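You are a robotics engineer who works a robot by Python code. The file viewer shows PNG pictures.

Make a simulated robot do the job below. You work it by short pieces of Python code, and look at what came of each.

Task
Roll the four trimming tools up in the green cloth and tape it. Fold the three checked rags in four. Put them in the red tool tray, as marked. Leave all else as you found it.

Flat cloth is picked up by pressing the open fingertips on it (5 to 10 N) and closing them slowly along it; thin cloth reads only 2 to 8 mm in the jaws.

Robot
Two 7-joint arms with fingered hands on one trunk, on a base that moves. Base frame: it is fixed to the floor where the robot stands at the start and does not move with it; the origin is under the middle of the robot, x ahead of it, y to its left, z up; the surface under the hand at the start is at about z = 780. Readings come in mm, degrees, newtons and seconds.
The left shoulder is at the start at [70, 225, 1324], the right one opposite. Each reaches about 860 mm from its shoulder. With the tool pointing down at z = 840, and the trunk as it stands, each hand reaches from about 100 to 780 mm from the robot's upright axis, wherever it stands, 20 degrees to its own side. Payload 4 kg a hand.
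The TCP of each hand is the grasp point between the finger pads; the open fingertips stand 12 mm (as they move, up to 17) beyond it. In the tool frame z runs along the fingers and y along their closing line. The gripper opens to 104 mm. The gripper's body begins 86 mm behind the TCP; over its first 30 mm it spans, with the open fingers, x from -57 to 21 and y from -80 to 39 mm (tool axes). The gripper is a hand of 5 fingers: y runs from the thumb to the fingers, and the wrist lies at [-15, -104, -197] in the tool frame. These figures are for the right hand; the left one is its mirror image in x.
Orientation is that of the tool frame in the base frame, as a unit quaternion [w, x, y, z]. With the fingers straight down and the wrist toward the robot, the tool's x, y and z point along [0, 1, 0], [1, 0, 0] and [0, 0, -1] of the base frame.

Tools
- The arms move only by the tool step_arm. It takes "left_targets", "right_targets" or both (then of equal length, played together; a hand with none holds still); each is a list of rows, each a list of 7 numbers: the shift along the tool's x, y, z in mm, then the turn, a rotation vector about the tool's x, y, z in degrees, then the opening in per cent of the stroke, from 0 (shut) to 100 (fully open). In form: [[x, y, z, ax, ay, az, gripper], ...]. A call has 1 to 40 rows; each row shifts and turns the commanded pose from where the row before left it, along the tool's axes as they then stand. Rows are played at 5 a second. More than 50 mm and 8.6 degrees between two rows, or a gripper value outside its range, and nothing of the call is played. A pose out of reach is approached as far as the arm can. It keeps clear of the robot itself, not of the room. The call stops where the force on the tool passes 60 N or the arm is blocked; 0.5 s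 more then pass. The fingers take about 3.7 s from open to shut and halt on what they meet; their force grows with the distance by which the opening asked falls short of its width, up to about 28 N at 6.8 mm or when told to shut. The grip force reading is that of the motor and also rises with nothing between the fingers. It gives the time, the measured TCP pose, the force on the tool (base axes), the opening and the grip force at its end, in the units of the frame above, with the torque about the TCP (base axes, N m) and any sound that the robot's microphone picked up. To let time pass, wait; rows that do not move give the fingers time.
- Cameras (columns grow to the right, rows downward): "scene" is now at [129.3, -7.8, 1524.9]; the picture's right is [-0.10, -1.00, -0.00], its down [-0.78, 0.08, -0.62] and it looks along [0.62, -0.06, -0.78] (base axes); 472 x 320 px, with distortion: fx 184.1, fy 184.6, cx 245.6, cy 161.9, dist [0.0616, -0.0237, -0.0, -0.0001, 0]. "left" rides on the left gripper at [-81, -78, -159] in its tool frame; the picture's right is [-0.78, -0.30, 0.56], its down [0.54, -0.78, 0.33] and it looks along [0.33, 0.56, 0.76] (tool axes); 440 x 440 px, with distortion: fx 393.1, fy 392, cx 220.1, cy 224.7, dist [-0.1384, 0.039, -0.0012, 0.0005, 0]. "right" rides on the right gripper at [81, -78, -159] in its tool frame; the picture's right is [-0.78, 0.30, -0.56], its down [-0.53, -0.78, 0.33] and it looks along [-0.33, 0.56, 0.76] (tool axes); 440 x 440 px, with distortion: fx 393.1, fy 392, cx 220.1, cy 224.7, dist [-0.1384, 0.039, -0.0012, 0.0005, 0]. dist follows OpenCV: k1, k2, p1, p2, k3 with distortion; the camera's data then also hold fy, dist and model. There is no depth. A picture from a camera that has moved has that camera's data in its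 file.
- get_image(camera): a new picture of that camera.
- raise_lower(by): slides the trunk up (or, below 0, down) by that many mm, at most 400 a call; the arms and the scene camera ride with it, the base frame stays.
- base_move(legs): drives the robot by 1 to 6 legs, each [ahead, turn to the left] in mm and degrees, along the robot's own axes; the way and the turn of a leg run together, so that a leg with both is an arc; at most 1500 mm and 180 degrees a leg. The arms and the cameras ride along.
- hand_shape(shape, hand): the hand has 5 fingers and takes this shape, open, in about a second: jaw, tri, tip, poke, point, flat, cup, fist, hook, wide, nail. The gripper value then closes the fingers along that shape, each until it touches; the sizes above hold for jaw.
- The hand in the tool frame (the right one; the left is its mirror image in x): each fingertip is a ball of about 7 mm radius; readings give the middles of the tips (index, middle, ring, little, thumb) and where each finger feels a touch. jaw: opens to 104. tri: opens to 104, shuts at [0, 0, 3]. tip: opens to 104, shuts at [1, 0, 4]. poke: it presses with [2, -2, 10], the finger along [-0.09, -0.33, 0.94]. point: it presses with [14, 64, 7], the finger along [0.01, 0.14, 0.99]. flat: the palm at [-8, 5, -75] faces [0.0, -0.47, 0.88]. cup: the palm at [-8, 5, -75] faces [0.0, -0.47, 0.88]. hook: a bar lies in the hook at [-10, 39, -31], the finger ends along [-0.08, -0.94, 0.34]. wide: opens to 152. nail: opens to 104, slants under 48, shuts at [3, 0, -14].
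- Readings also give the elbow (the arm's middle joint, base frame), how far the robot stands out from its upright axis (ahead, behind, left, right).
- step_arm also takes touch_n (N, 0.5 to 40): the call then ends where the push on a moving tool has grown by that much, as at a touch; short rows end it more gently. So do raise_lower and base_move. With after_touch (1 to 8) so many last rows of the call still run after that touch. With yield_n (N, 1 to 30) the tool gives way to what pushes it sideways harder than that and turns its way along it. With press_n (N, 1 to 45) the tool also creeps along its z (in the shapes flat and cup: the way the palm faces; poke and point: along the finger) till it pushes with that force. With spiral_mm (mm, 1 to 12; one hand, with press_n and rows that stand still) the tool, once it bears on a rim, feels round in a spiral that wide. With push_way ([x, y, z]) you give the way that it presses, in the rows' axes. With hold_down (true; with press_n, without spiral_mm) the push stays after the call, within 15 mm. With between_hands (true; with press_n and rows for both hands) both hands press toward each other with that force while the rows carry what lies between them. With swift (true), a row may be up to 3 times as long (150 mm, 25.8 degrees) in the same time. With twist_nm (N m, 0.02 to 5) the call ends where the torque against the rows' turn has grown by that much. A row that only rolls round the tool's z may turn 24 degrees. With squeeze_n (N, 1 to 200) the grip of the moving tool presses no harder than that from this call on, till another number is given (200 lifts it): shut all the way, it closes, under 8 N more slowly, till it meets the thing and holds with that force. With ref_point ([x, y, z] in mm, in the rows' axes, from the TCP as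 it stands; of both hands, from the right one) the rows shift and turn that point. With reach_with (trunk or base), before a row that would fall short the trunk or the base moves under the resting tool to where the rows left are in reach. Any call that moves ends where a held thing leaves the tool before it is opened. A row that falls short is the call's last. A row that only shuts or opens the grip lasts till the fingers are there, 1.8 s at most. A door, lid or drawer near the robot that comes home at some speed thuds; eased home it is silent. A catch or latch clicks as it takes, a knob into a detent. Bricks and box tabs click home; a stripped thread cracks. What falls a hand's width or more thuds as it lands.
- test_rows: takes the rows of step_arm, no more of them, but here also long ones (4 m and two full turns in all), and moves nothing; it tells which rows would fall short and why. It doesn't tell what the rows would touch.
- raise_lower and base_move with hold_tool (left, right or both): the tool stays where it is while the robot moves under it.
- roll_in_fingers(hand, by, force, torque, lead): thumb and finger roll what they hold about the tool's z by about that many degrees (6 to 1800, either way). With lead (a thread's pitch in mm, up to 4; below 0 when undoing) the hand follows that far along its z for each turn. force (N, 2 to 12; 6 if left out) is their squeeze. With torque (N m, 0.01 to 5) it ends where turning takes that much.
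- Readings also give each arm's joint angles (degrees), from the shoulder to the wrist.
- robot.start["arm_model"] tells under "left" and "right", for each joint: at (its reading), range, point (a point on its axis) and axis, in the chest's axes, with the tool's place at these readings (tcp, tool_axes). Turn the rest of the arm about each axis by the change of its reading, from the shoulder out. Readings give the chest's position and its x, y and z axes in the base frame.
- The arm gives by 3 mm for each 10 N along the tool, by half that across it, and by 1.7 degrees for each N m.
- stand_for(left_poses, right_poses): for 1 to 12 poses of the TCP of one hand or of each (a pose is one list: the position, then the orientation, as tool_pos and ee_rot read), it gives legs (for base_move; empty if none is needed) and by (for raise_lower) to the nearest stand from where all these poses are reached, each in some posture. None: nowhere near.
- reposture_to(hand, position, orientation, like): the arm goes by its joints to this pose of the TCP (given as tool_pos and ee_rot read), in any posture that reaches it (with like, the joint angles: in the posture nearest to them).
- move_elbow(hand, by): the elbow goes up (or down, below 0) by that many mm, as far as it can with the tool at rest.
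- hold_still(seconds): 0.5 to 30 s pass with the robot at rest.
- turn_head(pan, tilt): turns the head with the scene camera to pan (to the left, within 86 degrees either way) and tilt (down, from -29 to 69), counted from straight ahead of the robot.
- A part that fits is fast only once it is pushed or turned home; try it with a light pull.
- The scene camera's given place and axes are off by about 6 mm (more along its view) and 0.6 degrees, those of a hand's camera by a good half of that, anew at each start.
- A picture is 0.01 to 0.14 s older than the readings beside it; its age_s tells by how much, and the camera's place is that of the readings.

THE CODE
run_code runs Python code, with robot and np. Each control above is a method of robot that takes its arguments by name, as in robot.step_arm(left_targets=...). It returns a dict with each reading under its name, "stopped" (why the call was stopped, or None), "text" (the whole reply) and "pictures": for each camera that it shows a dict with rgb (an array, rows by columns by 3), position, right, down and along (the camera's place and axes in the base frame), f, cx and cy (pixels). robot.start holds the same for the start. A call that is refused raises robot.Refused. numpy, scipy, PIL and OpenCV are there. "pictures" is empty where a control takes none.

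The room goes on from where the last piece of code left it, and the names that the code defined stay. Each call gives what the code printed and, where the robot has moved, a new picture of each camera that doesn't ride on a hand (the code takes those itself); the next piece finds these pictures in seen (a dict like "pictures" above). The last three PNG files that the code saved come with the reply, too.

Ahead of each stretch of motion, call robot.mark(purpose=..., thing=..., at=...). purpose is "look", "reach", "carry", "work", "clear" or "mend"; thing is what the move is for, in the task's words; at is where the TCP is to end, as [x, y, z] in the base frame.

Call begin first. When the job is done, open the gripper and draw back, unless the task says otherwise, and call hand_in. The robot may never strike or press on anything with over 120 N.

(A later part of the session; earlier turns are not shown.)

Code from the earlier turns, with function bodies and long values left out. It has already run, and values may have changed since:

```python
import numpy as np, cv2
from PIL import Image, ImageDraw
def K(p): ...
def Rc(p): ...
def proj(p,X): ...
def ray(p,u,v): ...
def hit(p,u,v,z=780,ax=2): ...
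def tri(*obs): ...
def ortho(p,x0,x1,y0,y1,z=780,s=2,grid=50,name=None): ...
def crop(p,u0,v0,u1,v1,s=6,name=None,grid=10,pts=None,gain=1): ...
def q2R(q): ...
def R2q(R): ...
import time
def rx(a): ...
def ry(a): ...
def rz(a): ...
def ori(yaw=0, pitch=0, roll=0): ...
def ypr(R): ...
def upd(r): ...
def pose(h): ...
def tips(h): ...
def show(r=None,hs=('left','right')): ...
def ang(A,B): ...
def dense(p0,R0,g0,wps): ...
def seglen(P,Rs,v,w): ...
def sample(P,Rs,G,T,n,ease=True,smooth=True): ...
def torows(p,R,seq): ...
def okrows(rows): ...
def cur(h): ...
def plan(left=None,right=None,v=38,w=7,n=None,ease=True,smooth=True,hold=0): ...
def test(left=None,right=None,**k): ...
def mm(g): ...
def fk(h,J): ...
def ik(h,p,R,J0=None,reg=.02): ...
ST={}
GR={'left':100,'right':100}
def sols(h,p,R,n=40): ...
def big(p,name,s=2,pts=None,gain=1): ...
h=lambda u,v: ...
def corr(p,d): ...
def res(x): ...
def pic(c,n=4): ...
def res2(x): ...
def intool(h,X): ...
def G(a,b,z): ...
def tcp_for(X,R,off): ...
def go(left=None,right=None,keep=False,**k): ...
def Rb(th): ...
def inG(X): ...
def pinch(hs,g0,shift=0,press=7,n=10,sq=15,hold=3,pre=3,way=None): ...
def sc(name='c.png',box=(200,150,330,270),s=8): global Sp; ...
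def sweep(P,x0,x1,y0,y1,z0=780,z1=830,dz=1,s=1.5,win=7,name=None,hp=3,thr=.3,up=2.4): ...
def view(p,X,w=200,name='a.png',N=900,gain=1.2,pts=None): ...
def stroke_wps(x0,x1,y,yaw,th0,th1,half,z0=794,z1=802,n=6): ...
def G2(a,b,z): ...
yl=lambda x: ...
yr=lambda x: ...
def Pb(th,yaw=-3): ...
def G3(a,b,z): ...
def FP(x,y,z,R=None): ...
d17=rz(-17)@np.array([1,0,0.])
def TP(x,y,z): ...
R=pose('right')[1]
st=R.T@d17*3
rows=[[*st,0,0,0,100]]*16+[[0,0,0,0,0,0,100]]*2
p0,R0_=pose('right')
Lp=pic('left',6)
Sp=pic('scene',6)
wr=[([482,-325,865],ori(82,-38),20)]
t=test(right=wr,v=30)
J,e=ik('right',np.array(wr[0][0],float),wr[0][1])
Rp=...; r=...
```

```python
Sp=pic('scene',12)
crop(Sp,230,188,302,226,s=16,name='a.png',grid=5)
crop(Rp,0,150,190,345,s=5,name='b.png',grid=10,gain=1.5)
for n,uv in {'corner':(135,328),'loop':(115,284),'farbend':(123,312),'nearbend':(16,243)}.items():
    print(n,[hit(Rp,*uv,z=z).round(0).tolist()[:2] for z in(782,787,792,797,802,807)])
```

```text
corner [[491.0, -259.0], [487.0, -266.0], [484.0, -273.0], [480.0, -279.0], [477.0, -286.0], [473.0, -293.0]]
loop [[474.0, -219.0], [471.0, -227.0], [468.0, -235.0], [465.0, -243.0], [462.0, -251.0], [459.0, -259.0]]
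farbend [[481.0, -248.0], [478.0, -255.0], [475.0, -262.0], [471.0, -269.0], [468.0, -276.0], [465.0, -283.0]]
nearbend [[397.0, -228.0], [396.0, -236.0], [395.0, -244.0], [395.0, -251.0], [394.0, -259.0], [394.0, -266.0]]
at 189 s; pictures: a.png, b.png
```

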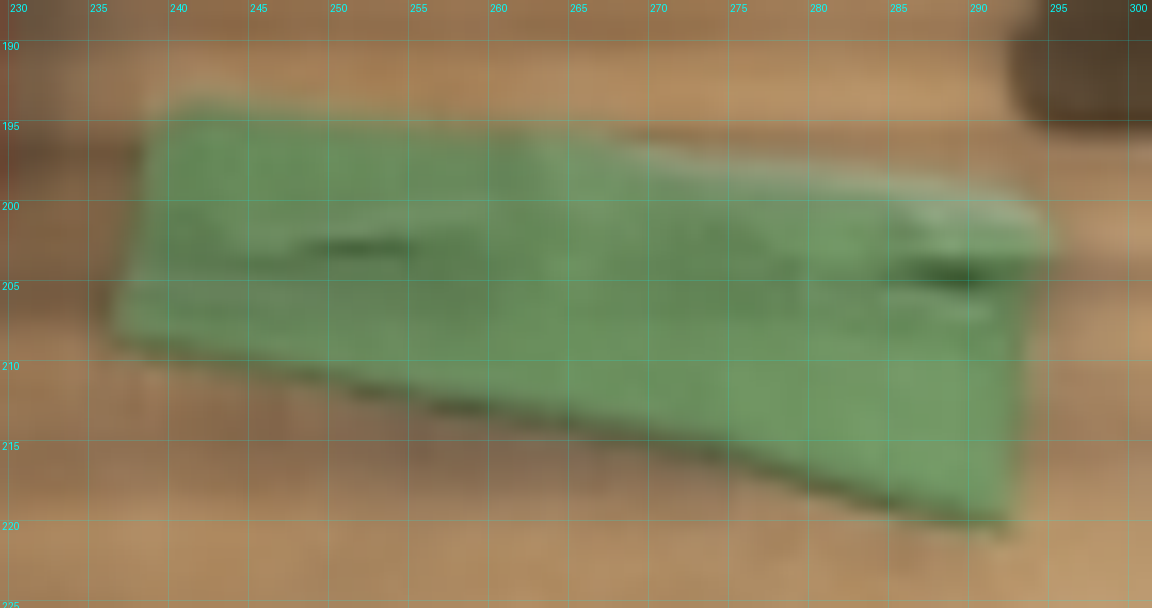

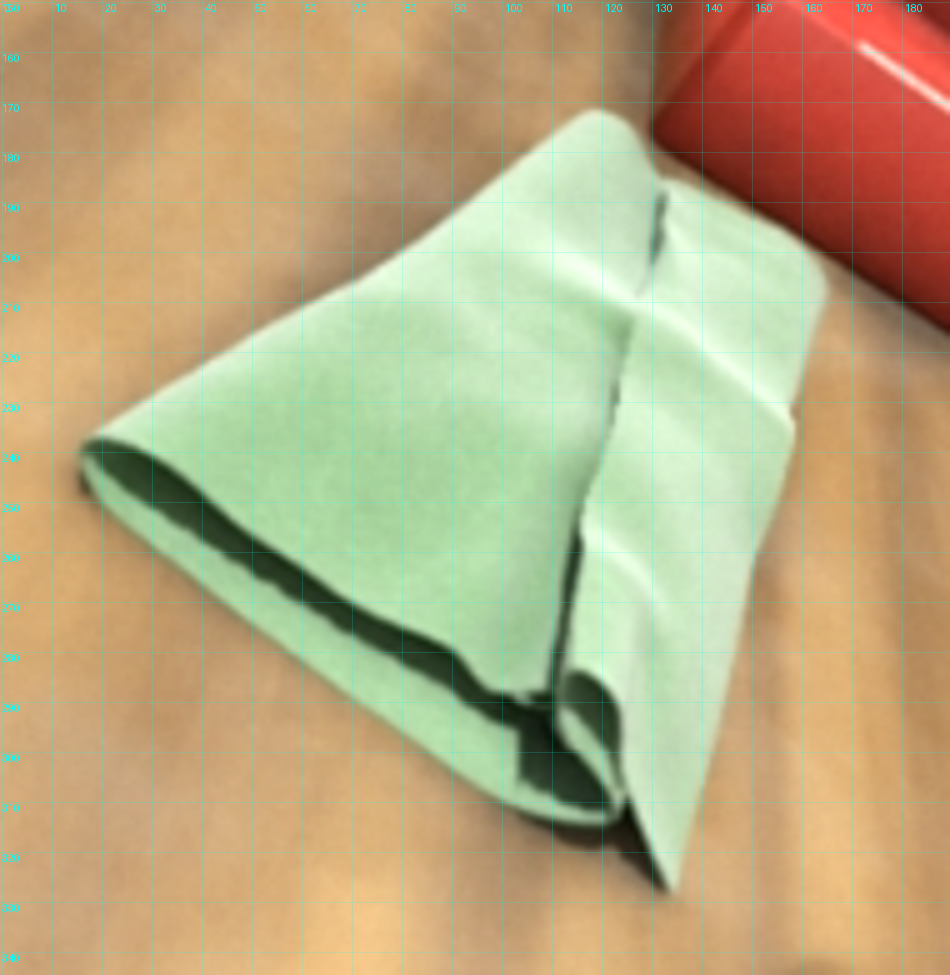

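```python
import inspect
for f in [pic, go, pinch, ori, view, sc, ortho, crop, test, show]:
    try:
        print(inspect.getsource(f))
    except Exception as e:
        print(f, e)
show()
```

```text
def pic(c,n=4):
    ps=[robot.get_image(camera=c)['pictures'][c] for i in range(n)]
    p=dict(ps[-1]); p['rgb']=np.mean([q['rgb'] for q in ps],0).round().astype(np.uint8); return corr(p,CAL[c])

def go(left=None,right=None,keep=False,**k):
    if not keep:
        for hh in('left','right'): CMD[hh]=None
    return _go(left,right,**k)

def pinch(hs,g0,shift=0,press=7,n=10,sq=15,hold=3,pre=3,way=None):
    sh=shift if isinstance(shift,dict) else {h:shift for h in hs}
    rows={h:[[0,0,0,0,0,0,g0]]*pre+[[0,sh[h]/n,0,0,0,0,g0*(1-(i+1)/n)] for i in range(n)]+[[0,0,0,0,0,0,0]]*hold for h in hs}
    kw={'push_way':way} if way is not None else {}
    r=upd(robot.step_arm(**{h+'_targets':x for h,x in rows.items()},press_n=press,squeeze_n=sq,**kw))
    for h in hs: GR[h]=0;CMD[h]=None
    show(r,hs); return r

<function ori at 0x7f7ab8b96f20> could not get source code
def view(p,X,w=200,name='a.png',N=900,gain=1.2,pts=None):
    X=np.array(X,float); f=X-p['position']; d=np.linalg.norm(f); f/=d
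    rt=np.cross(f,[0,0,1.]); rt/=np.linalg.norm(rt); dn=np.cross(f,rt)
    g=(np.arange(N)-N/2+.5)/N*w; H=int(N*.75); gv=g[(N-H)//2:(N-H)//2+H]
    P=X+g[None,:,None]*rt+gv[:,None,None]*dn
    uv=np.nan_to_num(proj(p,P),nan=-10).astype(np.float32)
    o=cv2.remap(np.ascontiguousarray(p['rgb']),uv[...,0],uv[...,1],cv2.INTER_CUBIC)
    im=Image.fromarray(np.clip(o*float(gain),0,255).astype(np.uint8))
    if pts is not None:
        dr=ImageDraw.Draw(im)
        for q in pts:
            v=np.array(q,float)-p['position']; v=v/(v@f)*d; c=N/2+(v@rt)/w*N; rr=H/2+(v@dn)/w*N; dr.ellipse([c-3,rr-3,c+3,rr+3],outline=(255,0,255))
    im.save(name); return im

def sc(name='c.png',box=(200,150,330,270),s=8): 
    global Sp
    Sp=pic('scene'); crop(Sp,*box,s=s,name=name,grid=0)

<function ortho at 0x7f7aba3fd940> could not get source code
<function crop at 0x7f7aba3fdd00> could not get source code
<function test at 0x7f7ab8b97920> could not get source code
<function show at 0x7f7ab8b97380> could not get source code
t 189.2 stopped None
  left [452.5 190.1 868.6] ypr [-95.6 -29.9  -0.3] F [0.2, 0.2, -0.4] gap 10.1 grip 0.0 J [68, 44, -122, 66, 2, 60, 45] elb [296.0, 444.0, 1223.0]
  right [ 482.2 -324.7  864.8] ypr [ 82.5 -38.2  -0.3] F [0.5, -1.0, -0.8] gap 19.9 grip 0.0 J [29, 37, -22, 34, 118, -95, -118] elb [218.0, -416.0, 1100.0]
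at 189 s; pictures: none, as the robot has not moved
```

```python
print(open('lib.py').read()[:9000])
print('-----')
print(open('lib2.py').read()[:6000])
Sp=pic('scene'); Lp=pic('left'); Rp=pic('right')
big(Sp,'a.png'); big(Lp,'b.png'); big(Rp,'c.png')
```

```text
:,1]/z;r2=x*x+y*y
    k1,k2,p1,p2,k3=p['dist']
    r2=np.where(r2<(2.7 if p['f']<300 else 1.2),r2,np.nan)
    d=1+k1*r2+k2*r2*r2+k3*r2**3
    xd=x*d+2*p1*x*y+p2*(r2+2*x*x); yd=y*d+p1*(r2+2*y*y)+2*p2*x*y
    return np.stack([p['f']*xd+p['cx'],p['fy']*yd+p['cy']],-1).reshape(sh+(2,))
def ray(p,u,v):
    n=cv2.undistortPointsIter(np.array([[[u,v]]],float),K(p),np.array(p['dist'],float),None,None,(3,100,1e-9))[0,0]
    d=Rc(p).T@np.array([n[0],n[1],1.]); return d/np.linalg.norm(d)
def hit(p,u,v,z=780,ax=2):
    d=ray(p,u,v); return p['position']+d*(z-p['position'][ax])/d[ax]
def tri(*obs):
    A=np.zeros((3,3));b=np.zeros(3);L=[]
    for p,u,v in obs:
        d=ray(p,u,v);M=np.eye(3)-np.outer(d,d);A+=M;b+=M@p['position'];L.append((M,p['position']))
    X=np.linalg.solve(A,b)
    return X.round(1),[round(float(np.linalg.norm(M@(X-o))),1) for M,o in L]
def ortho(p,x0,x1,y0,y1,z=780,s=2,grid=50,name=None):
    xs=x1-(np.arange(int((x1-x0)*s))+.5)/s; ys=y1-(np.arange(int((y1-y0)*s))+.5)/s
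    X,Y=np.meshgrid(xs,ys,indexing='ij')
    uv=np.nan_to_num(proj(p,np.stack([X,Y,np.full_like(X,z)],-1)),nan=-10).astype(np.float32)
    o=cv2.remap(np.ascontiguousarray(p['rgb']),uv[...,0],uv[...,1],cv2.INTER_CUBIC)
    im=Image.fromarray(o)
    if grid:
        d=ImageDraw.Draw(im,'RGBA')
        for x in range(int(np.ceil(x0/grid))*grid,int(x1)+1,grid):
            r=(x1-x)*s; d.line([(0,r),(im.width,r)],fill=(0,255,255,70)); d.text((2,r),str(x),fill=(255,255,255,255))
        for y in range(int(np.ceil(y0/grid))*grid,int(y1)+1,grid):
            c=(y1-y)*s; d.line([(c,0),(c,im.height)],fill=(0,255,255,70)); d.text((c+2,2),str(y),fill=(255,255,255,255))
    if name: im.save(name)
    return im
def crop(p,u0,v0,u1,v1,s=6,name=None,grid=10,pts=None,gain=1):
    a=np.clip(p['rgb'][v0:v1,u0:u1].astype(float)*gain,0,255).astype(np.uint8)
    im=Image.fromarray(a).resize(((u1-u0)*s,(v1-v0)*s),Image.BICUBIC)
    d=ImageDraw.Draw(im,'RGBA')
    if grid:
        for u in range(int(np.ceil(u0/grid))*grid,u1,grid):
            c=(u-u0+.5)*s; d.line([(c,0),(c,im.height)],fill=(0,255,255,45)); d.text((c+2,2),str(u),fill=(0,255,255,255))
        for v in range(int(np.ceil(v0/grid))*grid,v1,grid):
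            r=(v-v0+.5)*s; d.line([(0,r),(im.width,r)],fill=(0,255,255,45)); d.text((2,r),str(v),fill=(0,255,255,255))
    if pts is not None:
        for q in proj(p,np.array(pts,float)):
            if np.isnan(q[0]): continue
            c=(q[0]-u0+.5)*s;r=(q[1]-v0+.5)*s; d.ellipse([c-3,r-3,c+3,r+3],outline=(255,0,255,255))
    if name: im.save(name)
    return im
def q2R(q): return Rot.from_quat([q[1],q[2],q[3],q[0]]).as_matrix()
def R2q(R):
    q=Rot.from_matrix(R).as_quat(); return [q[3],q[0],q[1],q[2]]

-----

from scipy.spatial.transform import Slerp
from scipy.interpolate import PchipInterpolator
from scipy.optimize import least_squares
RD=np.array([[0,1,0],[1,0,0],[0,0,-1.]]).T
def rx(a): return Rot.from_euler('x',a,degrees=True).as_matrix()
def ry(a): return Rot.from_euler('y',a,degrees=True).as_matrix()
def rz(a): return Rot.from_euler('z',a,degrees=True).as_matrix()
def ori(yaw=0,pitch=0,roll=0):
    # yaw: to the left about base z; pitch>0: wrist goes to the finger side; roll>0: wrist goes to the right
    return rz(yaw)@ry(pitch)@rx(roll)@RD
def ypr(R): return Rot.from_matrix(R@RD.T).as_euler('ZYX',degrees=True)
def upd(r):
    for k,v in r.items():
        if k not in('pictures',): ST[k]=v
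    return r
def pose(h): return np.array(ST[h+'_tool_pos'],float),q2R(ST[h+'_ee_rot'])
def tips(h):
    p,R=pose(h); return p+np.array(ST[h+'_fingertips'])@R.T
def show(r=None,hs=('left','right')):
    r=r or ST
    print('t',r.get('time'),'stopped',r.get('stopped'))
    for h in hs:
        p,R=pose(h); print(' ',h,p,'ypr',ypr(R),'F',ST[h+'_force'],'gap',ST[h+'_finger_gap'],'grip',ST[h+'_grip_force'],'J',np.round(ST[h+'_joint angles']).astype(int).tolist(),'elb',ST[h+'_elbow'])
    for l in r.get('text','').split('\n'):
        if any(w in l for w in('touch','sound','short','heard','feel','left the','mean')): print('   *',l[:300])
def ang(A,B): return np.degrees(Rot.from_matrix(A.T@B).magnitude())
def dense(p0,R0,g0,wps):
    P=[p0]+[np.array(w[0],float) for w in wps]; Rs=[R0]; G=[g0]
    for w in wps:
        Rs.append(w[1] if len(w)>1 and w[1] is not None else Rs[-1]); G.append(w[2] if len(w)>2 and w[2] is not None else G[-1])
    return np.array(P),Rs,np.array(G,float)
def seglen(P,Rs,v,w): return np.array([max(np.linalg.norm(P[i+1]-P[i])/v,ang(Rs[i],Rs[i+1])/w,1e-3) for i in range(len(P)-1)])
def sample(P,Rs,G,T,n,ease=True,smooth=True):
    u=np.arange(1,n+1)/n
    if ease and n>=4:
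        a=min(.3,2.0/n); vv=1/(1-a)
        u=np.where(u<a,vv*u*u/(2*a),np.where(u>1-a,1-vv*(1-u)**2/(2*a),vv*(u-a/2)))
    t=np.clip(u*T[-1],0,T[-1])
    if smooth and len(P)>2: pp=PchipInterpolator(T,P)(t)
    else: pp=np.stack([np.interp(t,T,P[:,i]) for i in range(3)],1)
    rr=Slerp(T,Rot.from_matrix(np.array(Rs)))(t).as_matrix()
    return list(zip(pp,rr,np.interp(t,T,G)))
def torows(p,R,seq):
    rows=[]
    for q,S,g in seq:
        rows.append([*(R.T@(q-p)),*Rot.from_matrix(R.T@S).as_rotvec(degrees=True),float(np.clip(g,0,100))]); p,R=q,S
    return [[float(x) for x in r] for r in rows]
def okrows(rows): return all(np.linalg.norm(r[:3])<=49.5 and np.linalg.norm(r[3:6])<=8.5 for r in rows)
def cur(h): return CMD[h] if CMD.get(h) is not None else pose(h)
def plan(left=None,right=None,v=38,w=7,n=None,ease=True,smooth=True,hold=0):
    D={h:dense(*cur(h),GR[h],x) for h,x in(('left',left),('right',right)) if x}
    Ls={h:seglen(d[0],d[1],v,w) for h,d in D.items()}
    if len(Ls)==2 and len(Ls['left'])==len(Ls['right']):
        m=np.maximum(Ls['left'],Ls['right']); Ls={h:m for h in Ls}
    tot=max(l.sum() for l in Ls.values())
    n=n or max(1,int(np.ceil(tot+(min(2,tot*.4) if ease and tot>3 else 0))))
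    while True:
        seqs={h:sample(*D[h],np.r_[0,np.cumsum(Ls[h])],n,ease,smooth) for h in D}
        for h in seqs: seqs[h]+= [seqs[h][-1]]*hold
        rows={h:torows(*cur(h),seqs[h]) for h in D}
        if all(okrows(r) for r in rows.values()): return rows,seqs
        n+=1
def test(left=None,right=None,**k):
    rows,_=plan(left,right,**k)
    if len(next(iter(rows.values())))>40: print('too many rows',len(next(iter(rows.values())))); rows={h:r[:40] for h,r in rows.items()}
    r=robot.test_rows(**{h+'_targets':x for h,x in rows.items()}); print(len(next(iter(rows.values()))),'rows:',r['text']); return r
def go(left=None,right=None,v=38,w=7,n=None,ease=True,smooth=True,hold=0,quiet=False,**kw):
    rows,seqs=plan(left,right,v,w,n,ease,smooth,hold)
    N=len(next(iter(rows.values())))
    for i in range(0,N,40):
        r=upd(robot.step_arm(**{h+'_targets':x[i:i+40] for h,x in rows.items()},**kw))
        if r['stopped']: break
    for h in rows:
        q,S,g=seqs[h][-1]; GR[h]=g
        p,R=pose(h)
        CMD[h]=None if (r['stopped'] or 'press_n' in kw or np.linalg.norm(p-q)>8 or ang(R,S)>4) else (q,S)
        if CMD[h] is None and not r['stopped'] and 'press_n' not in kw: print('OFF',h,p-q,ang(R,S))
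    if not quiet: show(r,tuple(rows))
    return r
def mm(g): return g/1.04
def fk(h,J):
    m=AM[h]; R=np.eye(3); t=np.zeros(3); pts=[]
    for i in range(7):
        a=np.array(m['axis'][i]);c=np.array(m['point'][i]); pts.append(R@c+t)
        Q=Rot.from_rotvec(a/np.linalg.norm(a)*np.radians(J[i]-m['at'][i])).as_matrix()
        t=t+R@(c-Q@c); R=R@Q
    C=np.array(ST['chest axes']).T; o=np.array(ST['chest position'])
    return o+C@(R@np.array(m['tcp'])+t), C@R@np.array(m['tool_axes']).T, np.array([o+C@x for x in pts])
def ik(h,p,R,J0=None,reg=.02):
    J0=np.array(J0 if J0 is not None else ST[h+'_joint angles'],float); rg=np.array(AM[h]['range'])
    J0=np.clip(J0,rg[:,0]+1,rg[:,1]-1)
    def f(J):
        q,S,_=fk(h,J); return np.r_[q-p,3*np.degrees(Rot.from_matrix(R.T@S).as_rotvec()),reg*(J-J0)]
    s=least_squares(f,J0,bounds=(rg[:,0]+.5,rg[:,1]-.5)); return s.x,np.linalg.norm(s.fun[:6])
at 189 s; pictures: a.png, b.png, c.png
```

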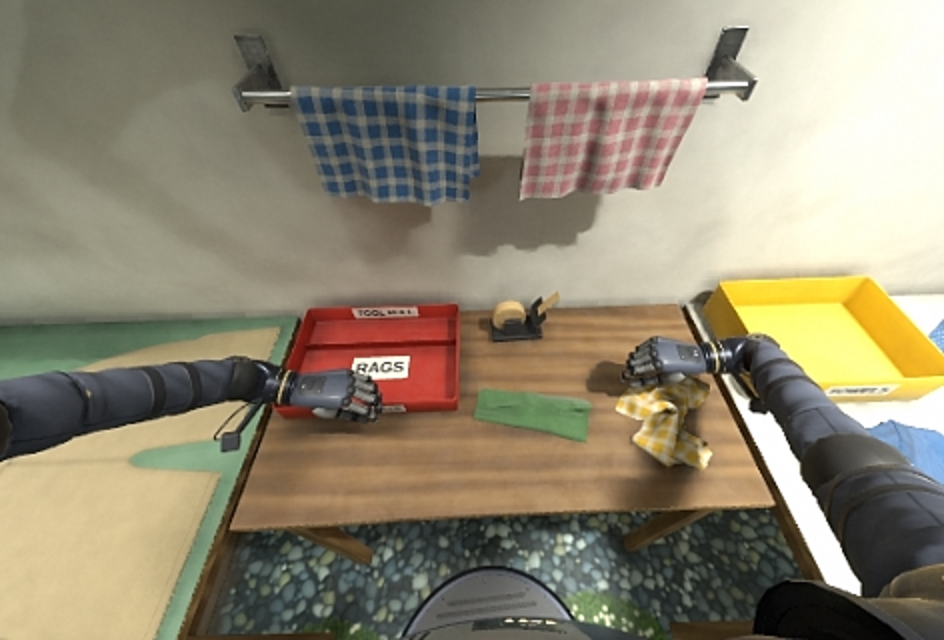

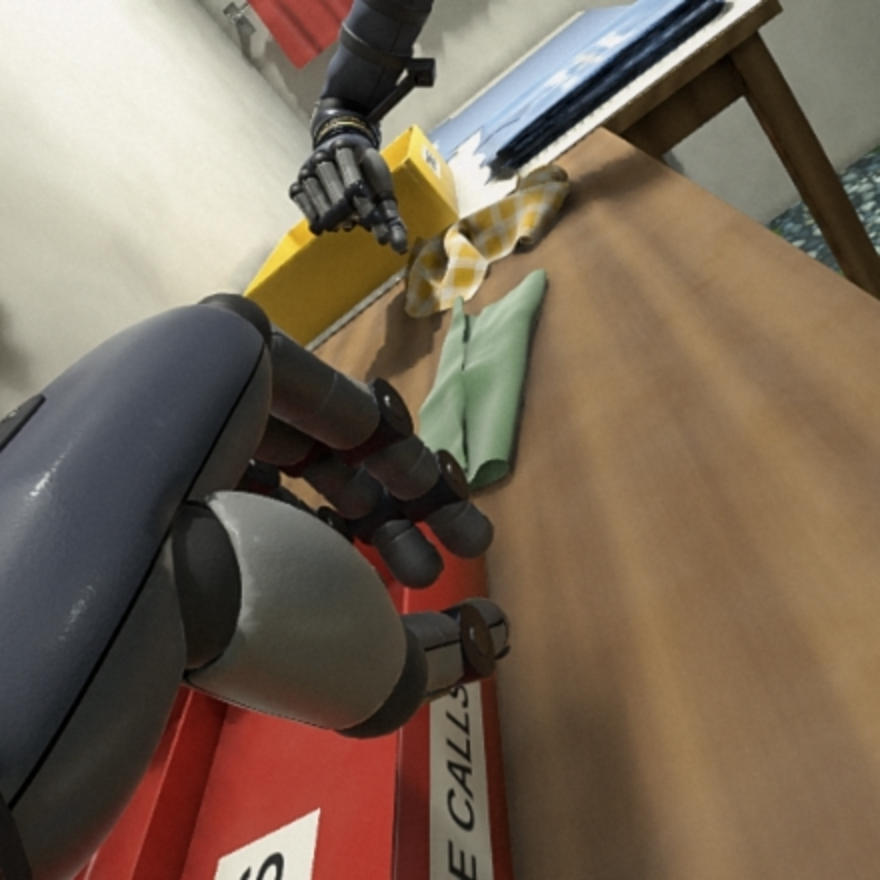

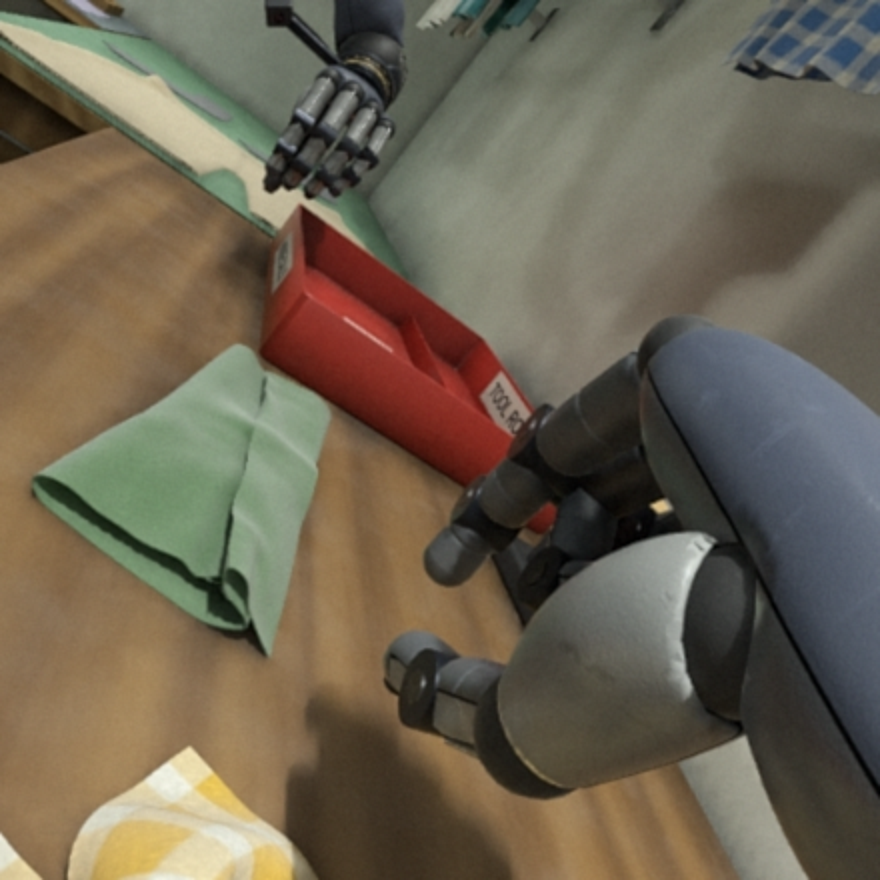

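```python
view(Rp,(450,-235,790),w=140,name='a.png'); view(Lp,(490,-30,790),w=140,name='b.png'); ortho(Sp,360,580,-290,40,z=790,s=3,name='c.png',grid=50)
```

```text
at 189 s; pictures: a.png, b.png, c.png
```

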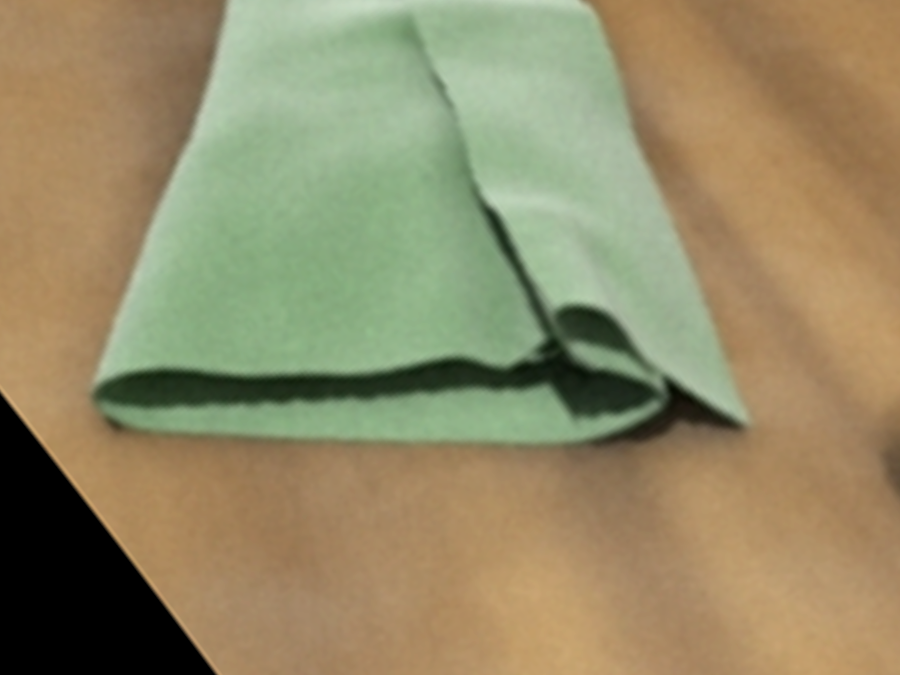

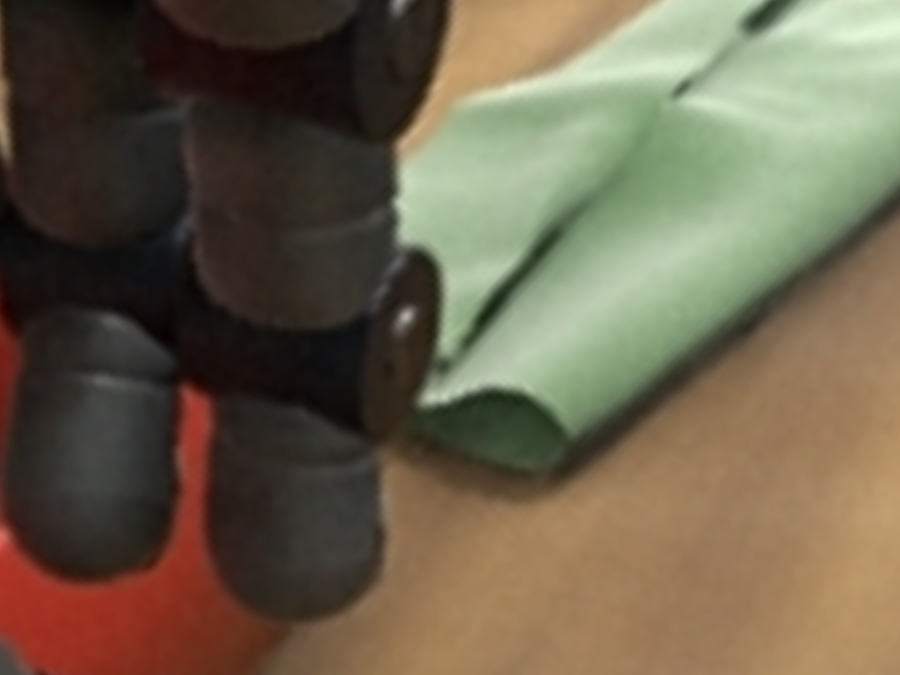

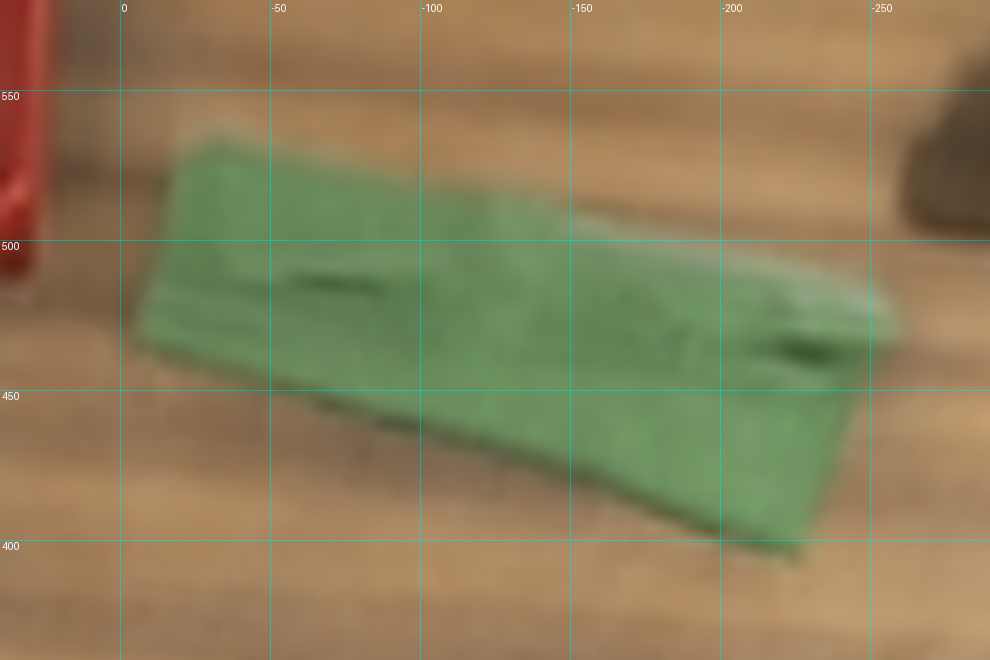

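```python
C=hit(Rp,*h(270,655),782); print(C)
print(tips('right'))
p,R=pose('right'); th=np.array(ST['right_fingertips'][4]); print(th)
nrm=np.array([np.cos(np.radians(-15)),np.sin(np.radians(-15)),0]); axs=np.array([-nrm[1],nrm[0],0])
T0=C-nrm*5+axs*6; T0[2]=789; print(T0)
R1=ori(80,-34)
P1=T0-R1@th
print(P1)
test(right=[(P1+[4,-4,25],R1,20),(P1+[0,0,3],R1,20),(P1+nrm*65,R1,20)])
view(Rp,(470,-245,790),w=100,name='a.png',pts=[T0-[0,0,7],C])
```

```text
[ 490.3 -258.7  782. ]
[[ 483.5 -311.2  871.2]
 [ 486.4 -358.5  899.8]
 [ 501.1 -367.6  905. ]
 [ 511.8 -373.3  907.8]
 [ 480.8 -335.5  853.7]]
[  0.  -15.4   2. ]
[ 487.1 -251.6  789. ]
[ 489.1 -240.1  799.3]
7 rows: right hand would fall short: row 6, 7 (row 6: the arm is stretched; short by 16.0 mm and 0.0 degrees; the last pose is in reach with the trunk moved by -150.0 mm; with reach_with the robot looks for a place from which the rows are in reach)
right fingertips at the last pose, as now bent (base frame): [[555.0, -243.0, 805.0], [556.0, -288.0, 837.0], [570.0, -298.0, 842.0], [580.0, -304.0, 847.0], [550.0, -268.0, 790.0]]
at 189 s; pictures: scene, a.png
```

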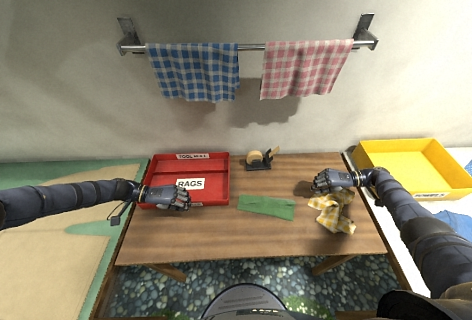

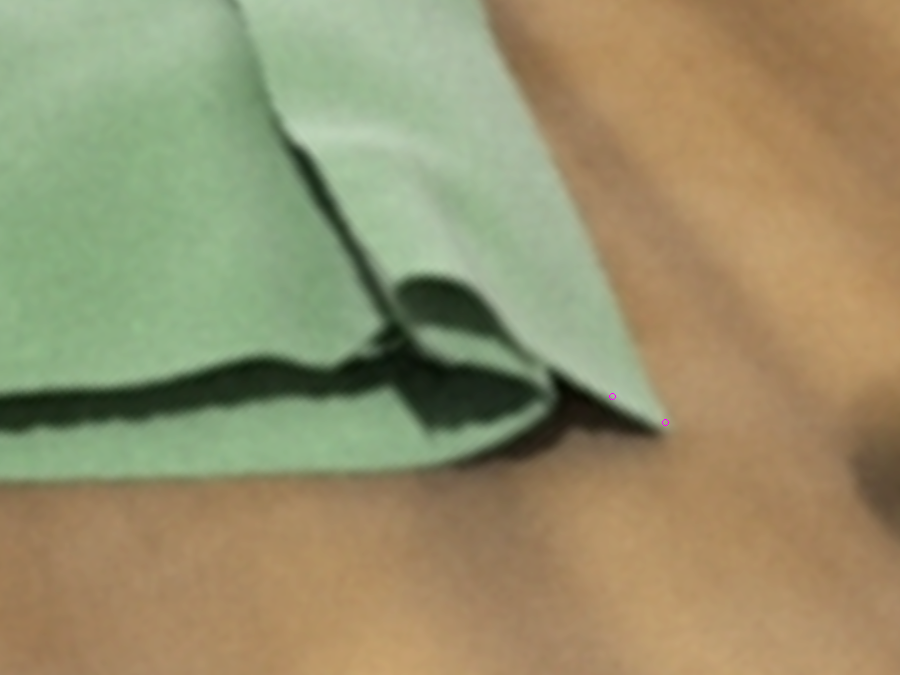

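```python
T0=C-nrm*3.5+axs*6; T0[2]=789
for yw,pt in[(70,-25),(60,-25),(60,-18),(50,-20),(75,-15)]:
    R1=ori(yw,pt); P1=T0-R1@th
    print(yw,pt,P1, 'cam',P1+nrm*65+R1@np.array([81,-78,-159]))
    test(right=[(P1+[4,-4,25],R1,20),(P1+[0,0,0],R1,20),(P1+nrm*70,R1,20)])
```

```text
70 -25 [ 493.  -239.6  797.3] cam [ 432.5 -358.3  908.5]
8 rows: every row is in reach
right fingertips at the last pose, as now bent (base frame): [[566.0, -244.0, 801.0], [561.0, -283.0, 839.0], [574.0, -294.0, 845.0], [583.0, -301.0, 850.0], [557.0, -269.0, 789.0]]
60 -25 [ 495.1 -240.6  797.3] cam [ 418.8 -336.3  908.5]
9 rows: every row is in reach
right fingertips at the last pose, as now bent (base frame): [[570.0, -245.0, 801.0], [559.0, -284.0, 839.0], [569.0, -297.0, 845.0], [577.0, -305.0, 850.0], [556.0, -269.0, 789.0]]
60 -18 [ 495.5 -239.8  795.7] cam [ 426.5 -322.9  922.8]
9 rows: every row is in reach
right fingertips at the last pose, as now bent (base frame): [[571.0, -244.0, 798.0], [562.0, -278.0, 840.0], [573.0, -291.0, 847.0], [581.0, -299.0, 852.0], [557.0, -269.0, 789.0]]
50 -20 [ 497.4 -241.4  796.1] cam [ 416.  -304.   918.9]
10 rows: every row is in reach
right fingertips at the last pose, as now bent (base frame): [[575.0, -247.0, 799.0], [559.0, -280.0, 840.0], [568.0, -295.0, 847.0], [575.0, -304.0, 852.0], [557.0, -269.0, 789.0]]
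75 -15 [ 492.2 -238.1  794.9] cam [ 446.6 -346.5  928.3]
8 rows: every row is in reach
right fingertips at the last pose, as now bent (base frame): [[564.0, -241.0, 796.0], [565.0, -274.0, 840.0], [579.0, -283.0, 847.0], [589.0, -288.0, 853.0], [557.0, -269.0, 789.0]]
at 189 s; pictures: scene
```

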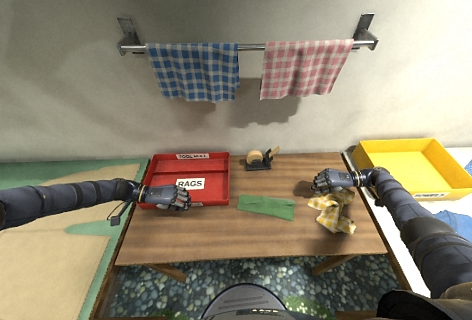

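```python
R1=ori(70,-28); P1=T0-R1@th
test(right=[(P1+[4,-6,22],R1,20),(P1+[0,0,0],R1,20),(P1+nrm*70,R1,20)])
robot.mark(purpose='reach',thing='green cloth',at=P1.tolist())
r=go(right=[(P1+[3,-8,22],R1,20),(P1+[0,0,1.5],R1,20)],v=25,hold=1)
print(tips('right')[4])
Rp=pic('right'); view(Rp,(470,-235,790),w=140,name='a.png')
```

```text
7 rows: every row is in reach
right fingertips at the last pose, as now bent (base frame): [[566.0, -244.0, 803.0], [560.0, -286.0, 839.0], [573.0, -297.0, 845.0], [582.0, -304.0, 849.0], [556.0, -270.0, 790.0]]
t 191.0 stopped None
  right [ 493.1 -240.6  800.6] ypr [ 69.6 -28.    0.3] F [-1.1, -1.6, 1.1] gap 20.7 grip 0.1 J [16, 34, -23, 58, 113, -64, -104] elb [165.0, -400.0, 1061.0]
   * right_touch: [-, -, -, -, [4.4, -20.4, 11.8]]
[ 488.3 -253.   789.2]
at 191 s; pictures: scene, a.png
```

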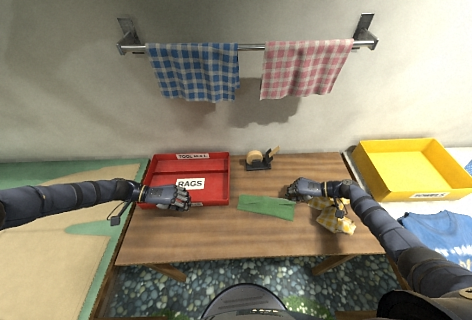

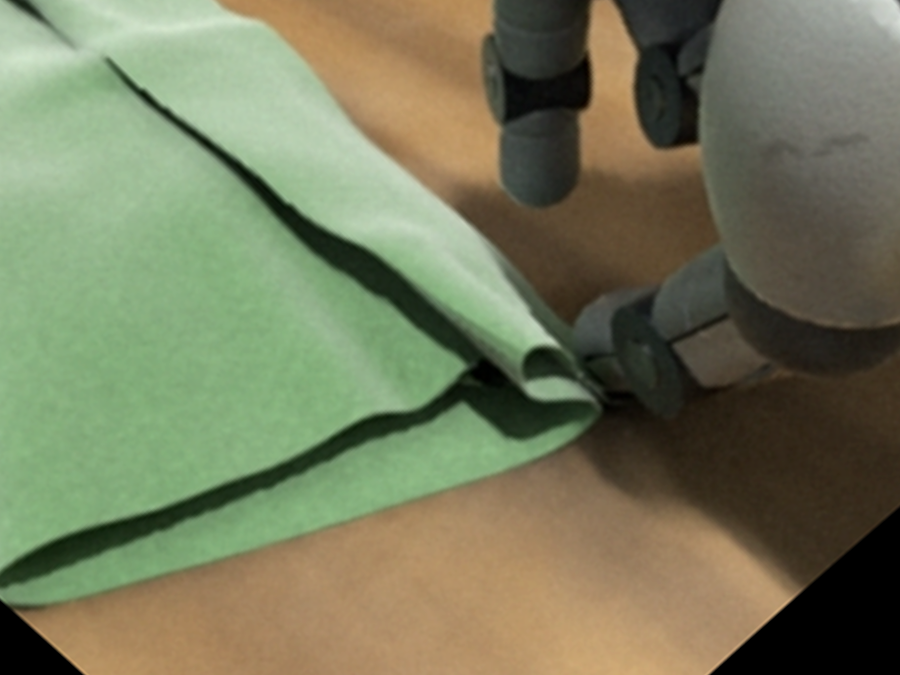

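```python
p,R=pose('right'); print(p+R@np.array([4.4,-20.4,11.8]))
dn=(R.T@np.array([0,0,-1.])).tolist()
robot.mark(purpose='work',thing='green cloth',at=(p+nrm*55).tolist())
r=go(right=[(p+[0,0,0],R,20),(p+nrm*55,R,20)],n=9,press_n=4,push_way=dn)
Rp=pic('right'); view(Rp,(480,-200,790),w=220,name='a.png'); Lp=pic('left'); view(Lp,(490,-100,790),w=200,name='b.png'); Sp=pic('scene'); ortho(Sp,360,620,-320,40,z=790,s=2.5,name='c.png',grid=50)
```

```text
[ 484.6 -250.7  780.6]
t 193.2 stopped None
  right [ 545.7 -253.5  801.6] ypr [ 69.6 -28.    0.5] F [-3.8, -1.2, 5.0] gap 20.1 grip 0.0 J [30, 28, -24, 36, 111, -71, -110] elb [233.0, -372.0, 1078.0]
   * right_touch: [-, -, -, -, [4.0, -21.1, 12.3]]
at 193 s; pictures: scene, a.png, b.png, c.png
```

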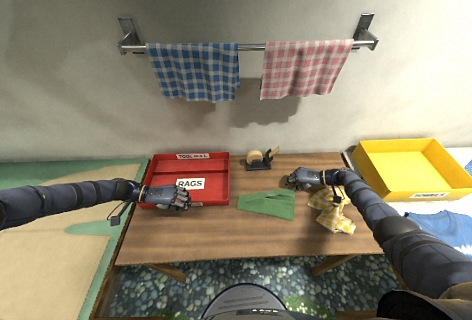

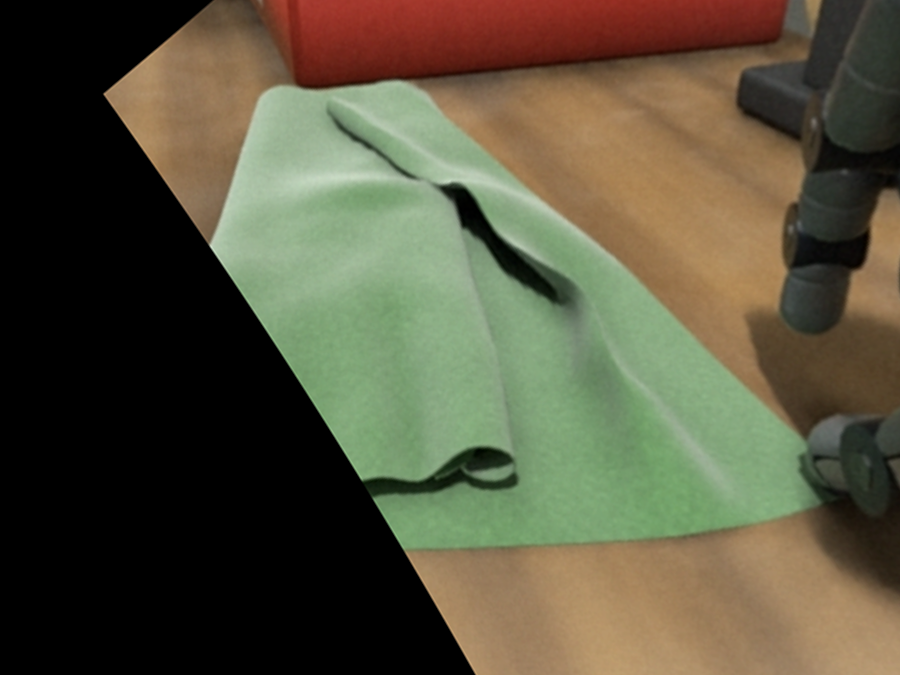

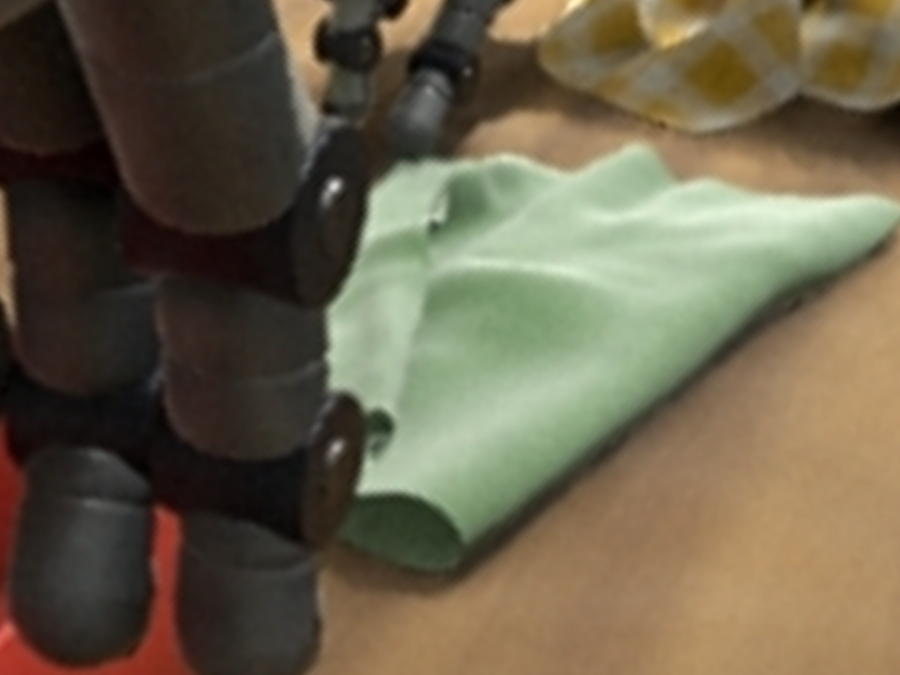

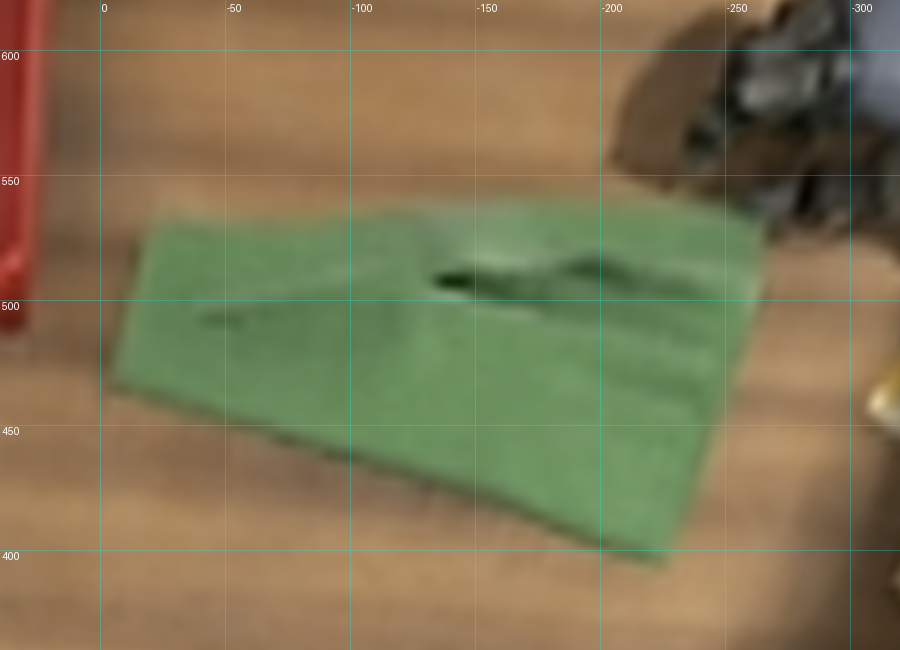

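```python
VW={}
_view=view
def view(p,X,w=200,name='a.png',N=900,gain=1.2,pts=None):
    X=np.array(X,float); f=X-p['position']; d=np.linalg.norm(f); f/=d
    rt=np.cross(f,[0,0,1.]); rt/=np.linalg.norm(rt); dn=np.cross(f,rt)
    VW[name[0]]=(p,X,w,N,rt,dn)
    return _view(p,X,w,name,N,gain,pts)
def vp(k,c,r):
    p,X,w,N,rt,dn=VW[k]; H=int(N*.75)
    P=X+(c-N/2+.5)/N*w*rt+(r-H/2+.5)/N*w*dn
    u,v=proj(p,P[None])[0]; return (p,float(u),float(v))
def vh(k,c,r,z=782): return hit(*vp(k,c,r),z).round(1)
view(Rp,(480,-200,790),w=220,name='a.png')
for nm,c,r,z in[('curl R end',514,470,788),('curl',500,385,789),('curl',480,290,790),('curl',462,220,793),('edge',810,445,782),('edge',720,365,782),('edge',620,265,782),('edge',620,265,788),('edge',550,210,790),('edge',480,150,790),('edge L',420,88,792),('Z',332,108,797),('Z',440,183,802),('Z',560,290,790),('bottom R edge',410,548,782),('bottomR',700,535,782),('near L',262,92,792),('near',212,245,790)]:
    print(nm,vh('a',c,r,z))
big(Rp,'b.png'); view(Rp,(505,-120,790),w=150,name='c.png')
```

```text
curl R end [ 476.4 -246.4  788. ]
curl [ 484.4 -220.8  789. ]
curl [ 495.4 -182.   790. ]
curl [ 503.9 -147.1  793. ]
edge [ 543.4 -256.4  782. ]
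edge [ 542.8 -224.4  782. ]
edge [ 545.4 -171.1  782. ]
edge [ 539.3 -180.3  788. ]
edge [ 534.7 -144.7  790. ]
edge [533.1 -90.5 790. ]
edge L [533.9 -21.1 792. ]
Z [489.2 -47.1 797. ]
Z [ 500.1 -138.6  802. ]
Z [ 515.4 -189.6  790. ]
bottom R edge [ 451.9 -253.2  782. ]
bottomR [ 505.5 -269.9  782. ]
near L [469.6  -2.6 792. ]
near [ 431.9 -131.   790. ]
at 193 s; pictures: a.png, b.png, c.png
```

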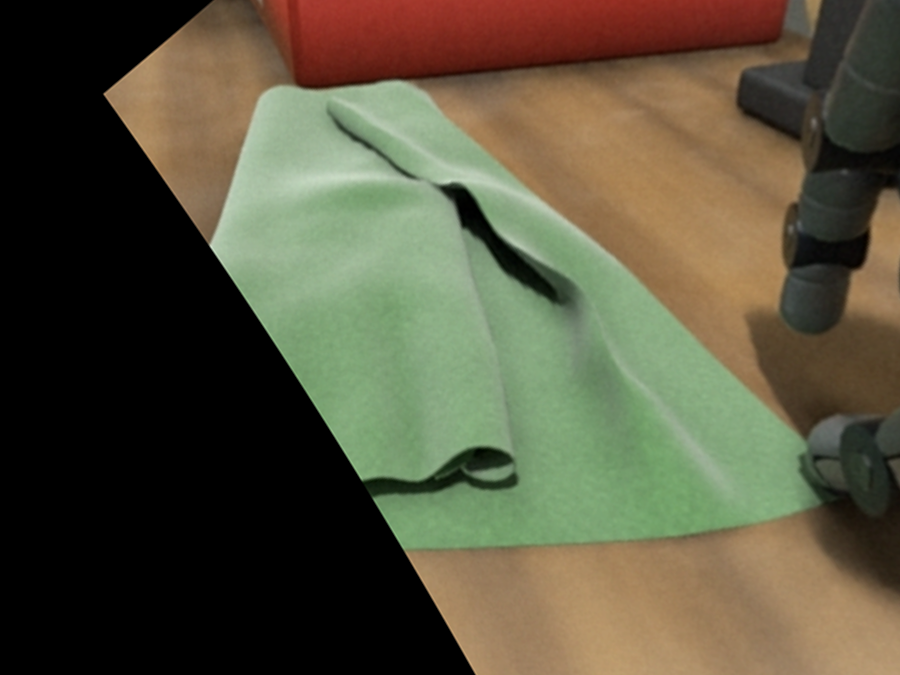

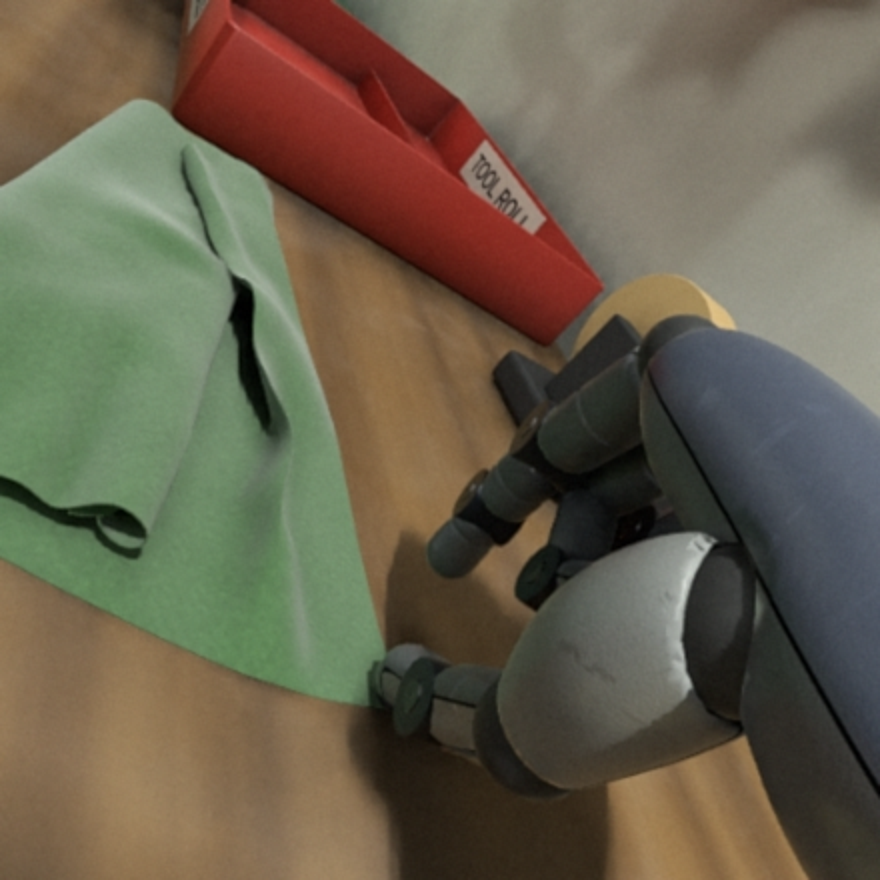

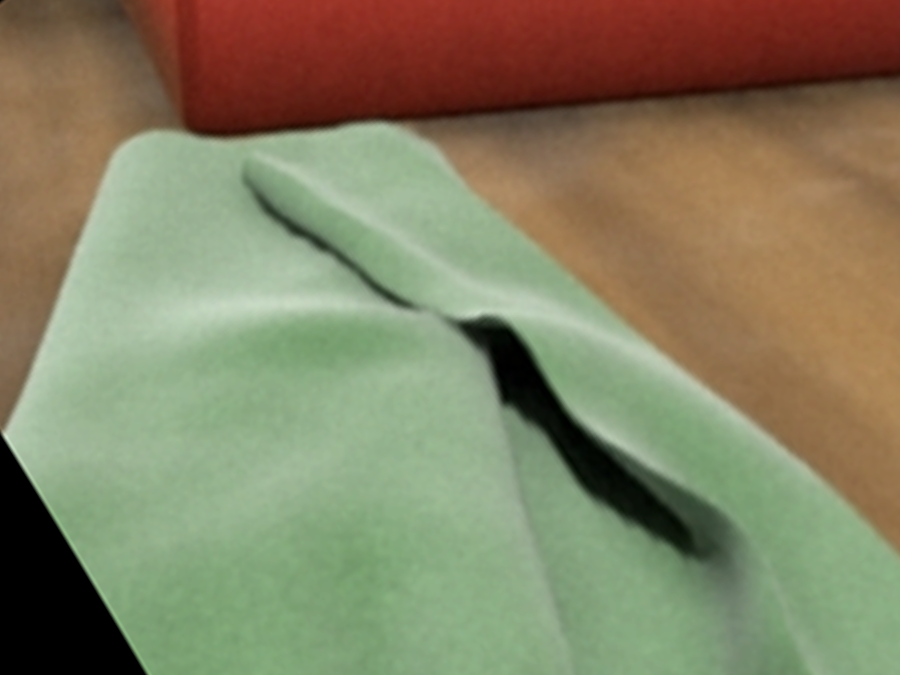

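```python
names=[k for k,v in globals().items() if isinstance(v,dict) and 'rgb' in v and 'position' in v]
print([(k,np.round(globals()[k]['position']).tolist()) for k in names])
ims=[]
for k in names:
    im=Image.fromarray(globals()[k]['rgb']).resize((220,220)); d=ImageDraw.Draw(im); d.text((3,3),k,fill=(255,255,0)); ims.append(im)
W=7; sheet=Image.new('RGB',(220*W,220*((len(ims)+W-1)//W)))
for i,im in enumerate(ims): sheet.paste(im,(220*(i%W),220*(i//W)))
sheet.save('a.png')
```

```text
[('q', [318.0, -265.0, 1560.0]), ('S0', [129.0, -8.0, 1525.0]), ('L0', [459.0, 45.0, 1534.0]), ('R0', [318.0, -265.0, 1560.0]), ('R2', [236.0, -279.0, 1028.0]), ('L2', [287.0, 246.0, 1029.0]), ('S0c', [131.0, -8.0, 1522.0]), ('R0c', [320.0, -263.0, 1558.0]), ('R1c', [263.0, -277.0, 1146.0]), ('R2c', [238.0, -277.0, 1026.0]), ('L0c', [456.0, 45.0, 1536.0]), ('L2c', [285.0, 246.0, 1031.0]), ('Lp', [388.0, 349.0, 968.0]), ('Rp', [421.0, -357.0, 905.0]), ('Sp', [130.0, -7.0, 1523.0]), ('LT1', [314.0, -63.0, 973.0]), ('RT1', [309.0, -132.0, 972.0]), ('LT2', [269.0, -56.0, 947.0]), ('RT2', [265.0, -127.0, 943.0]), ('Lp2', [345.0, -79.0, 993.0])]
at 193 s; pictures: a.png
```

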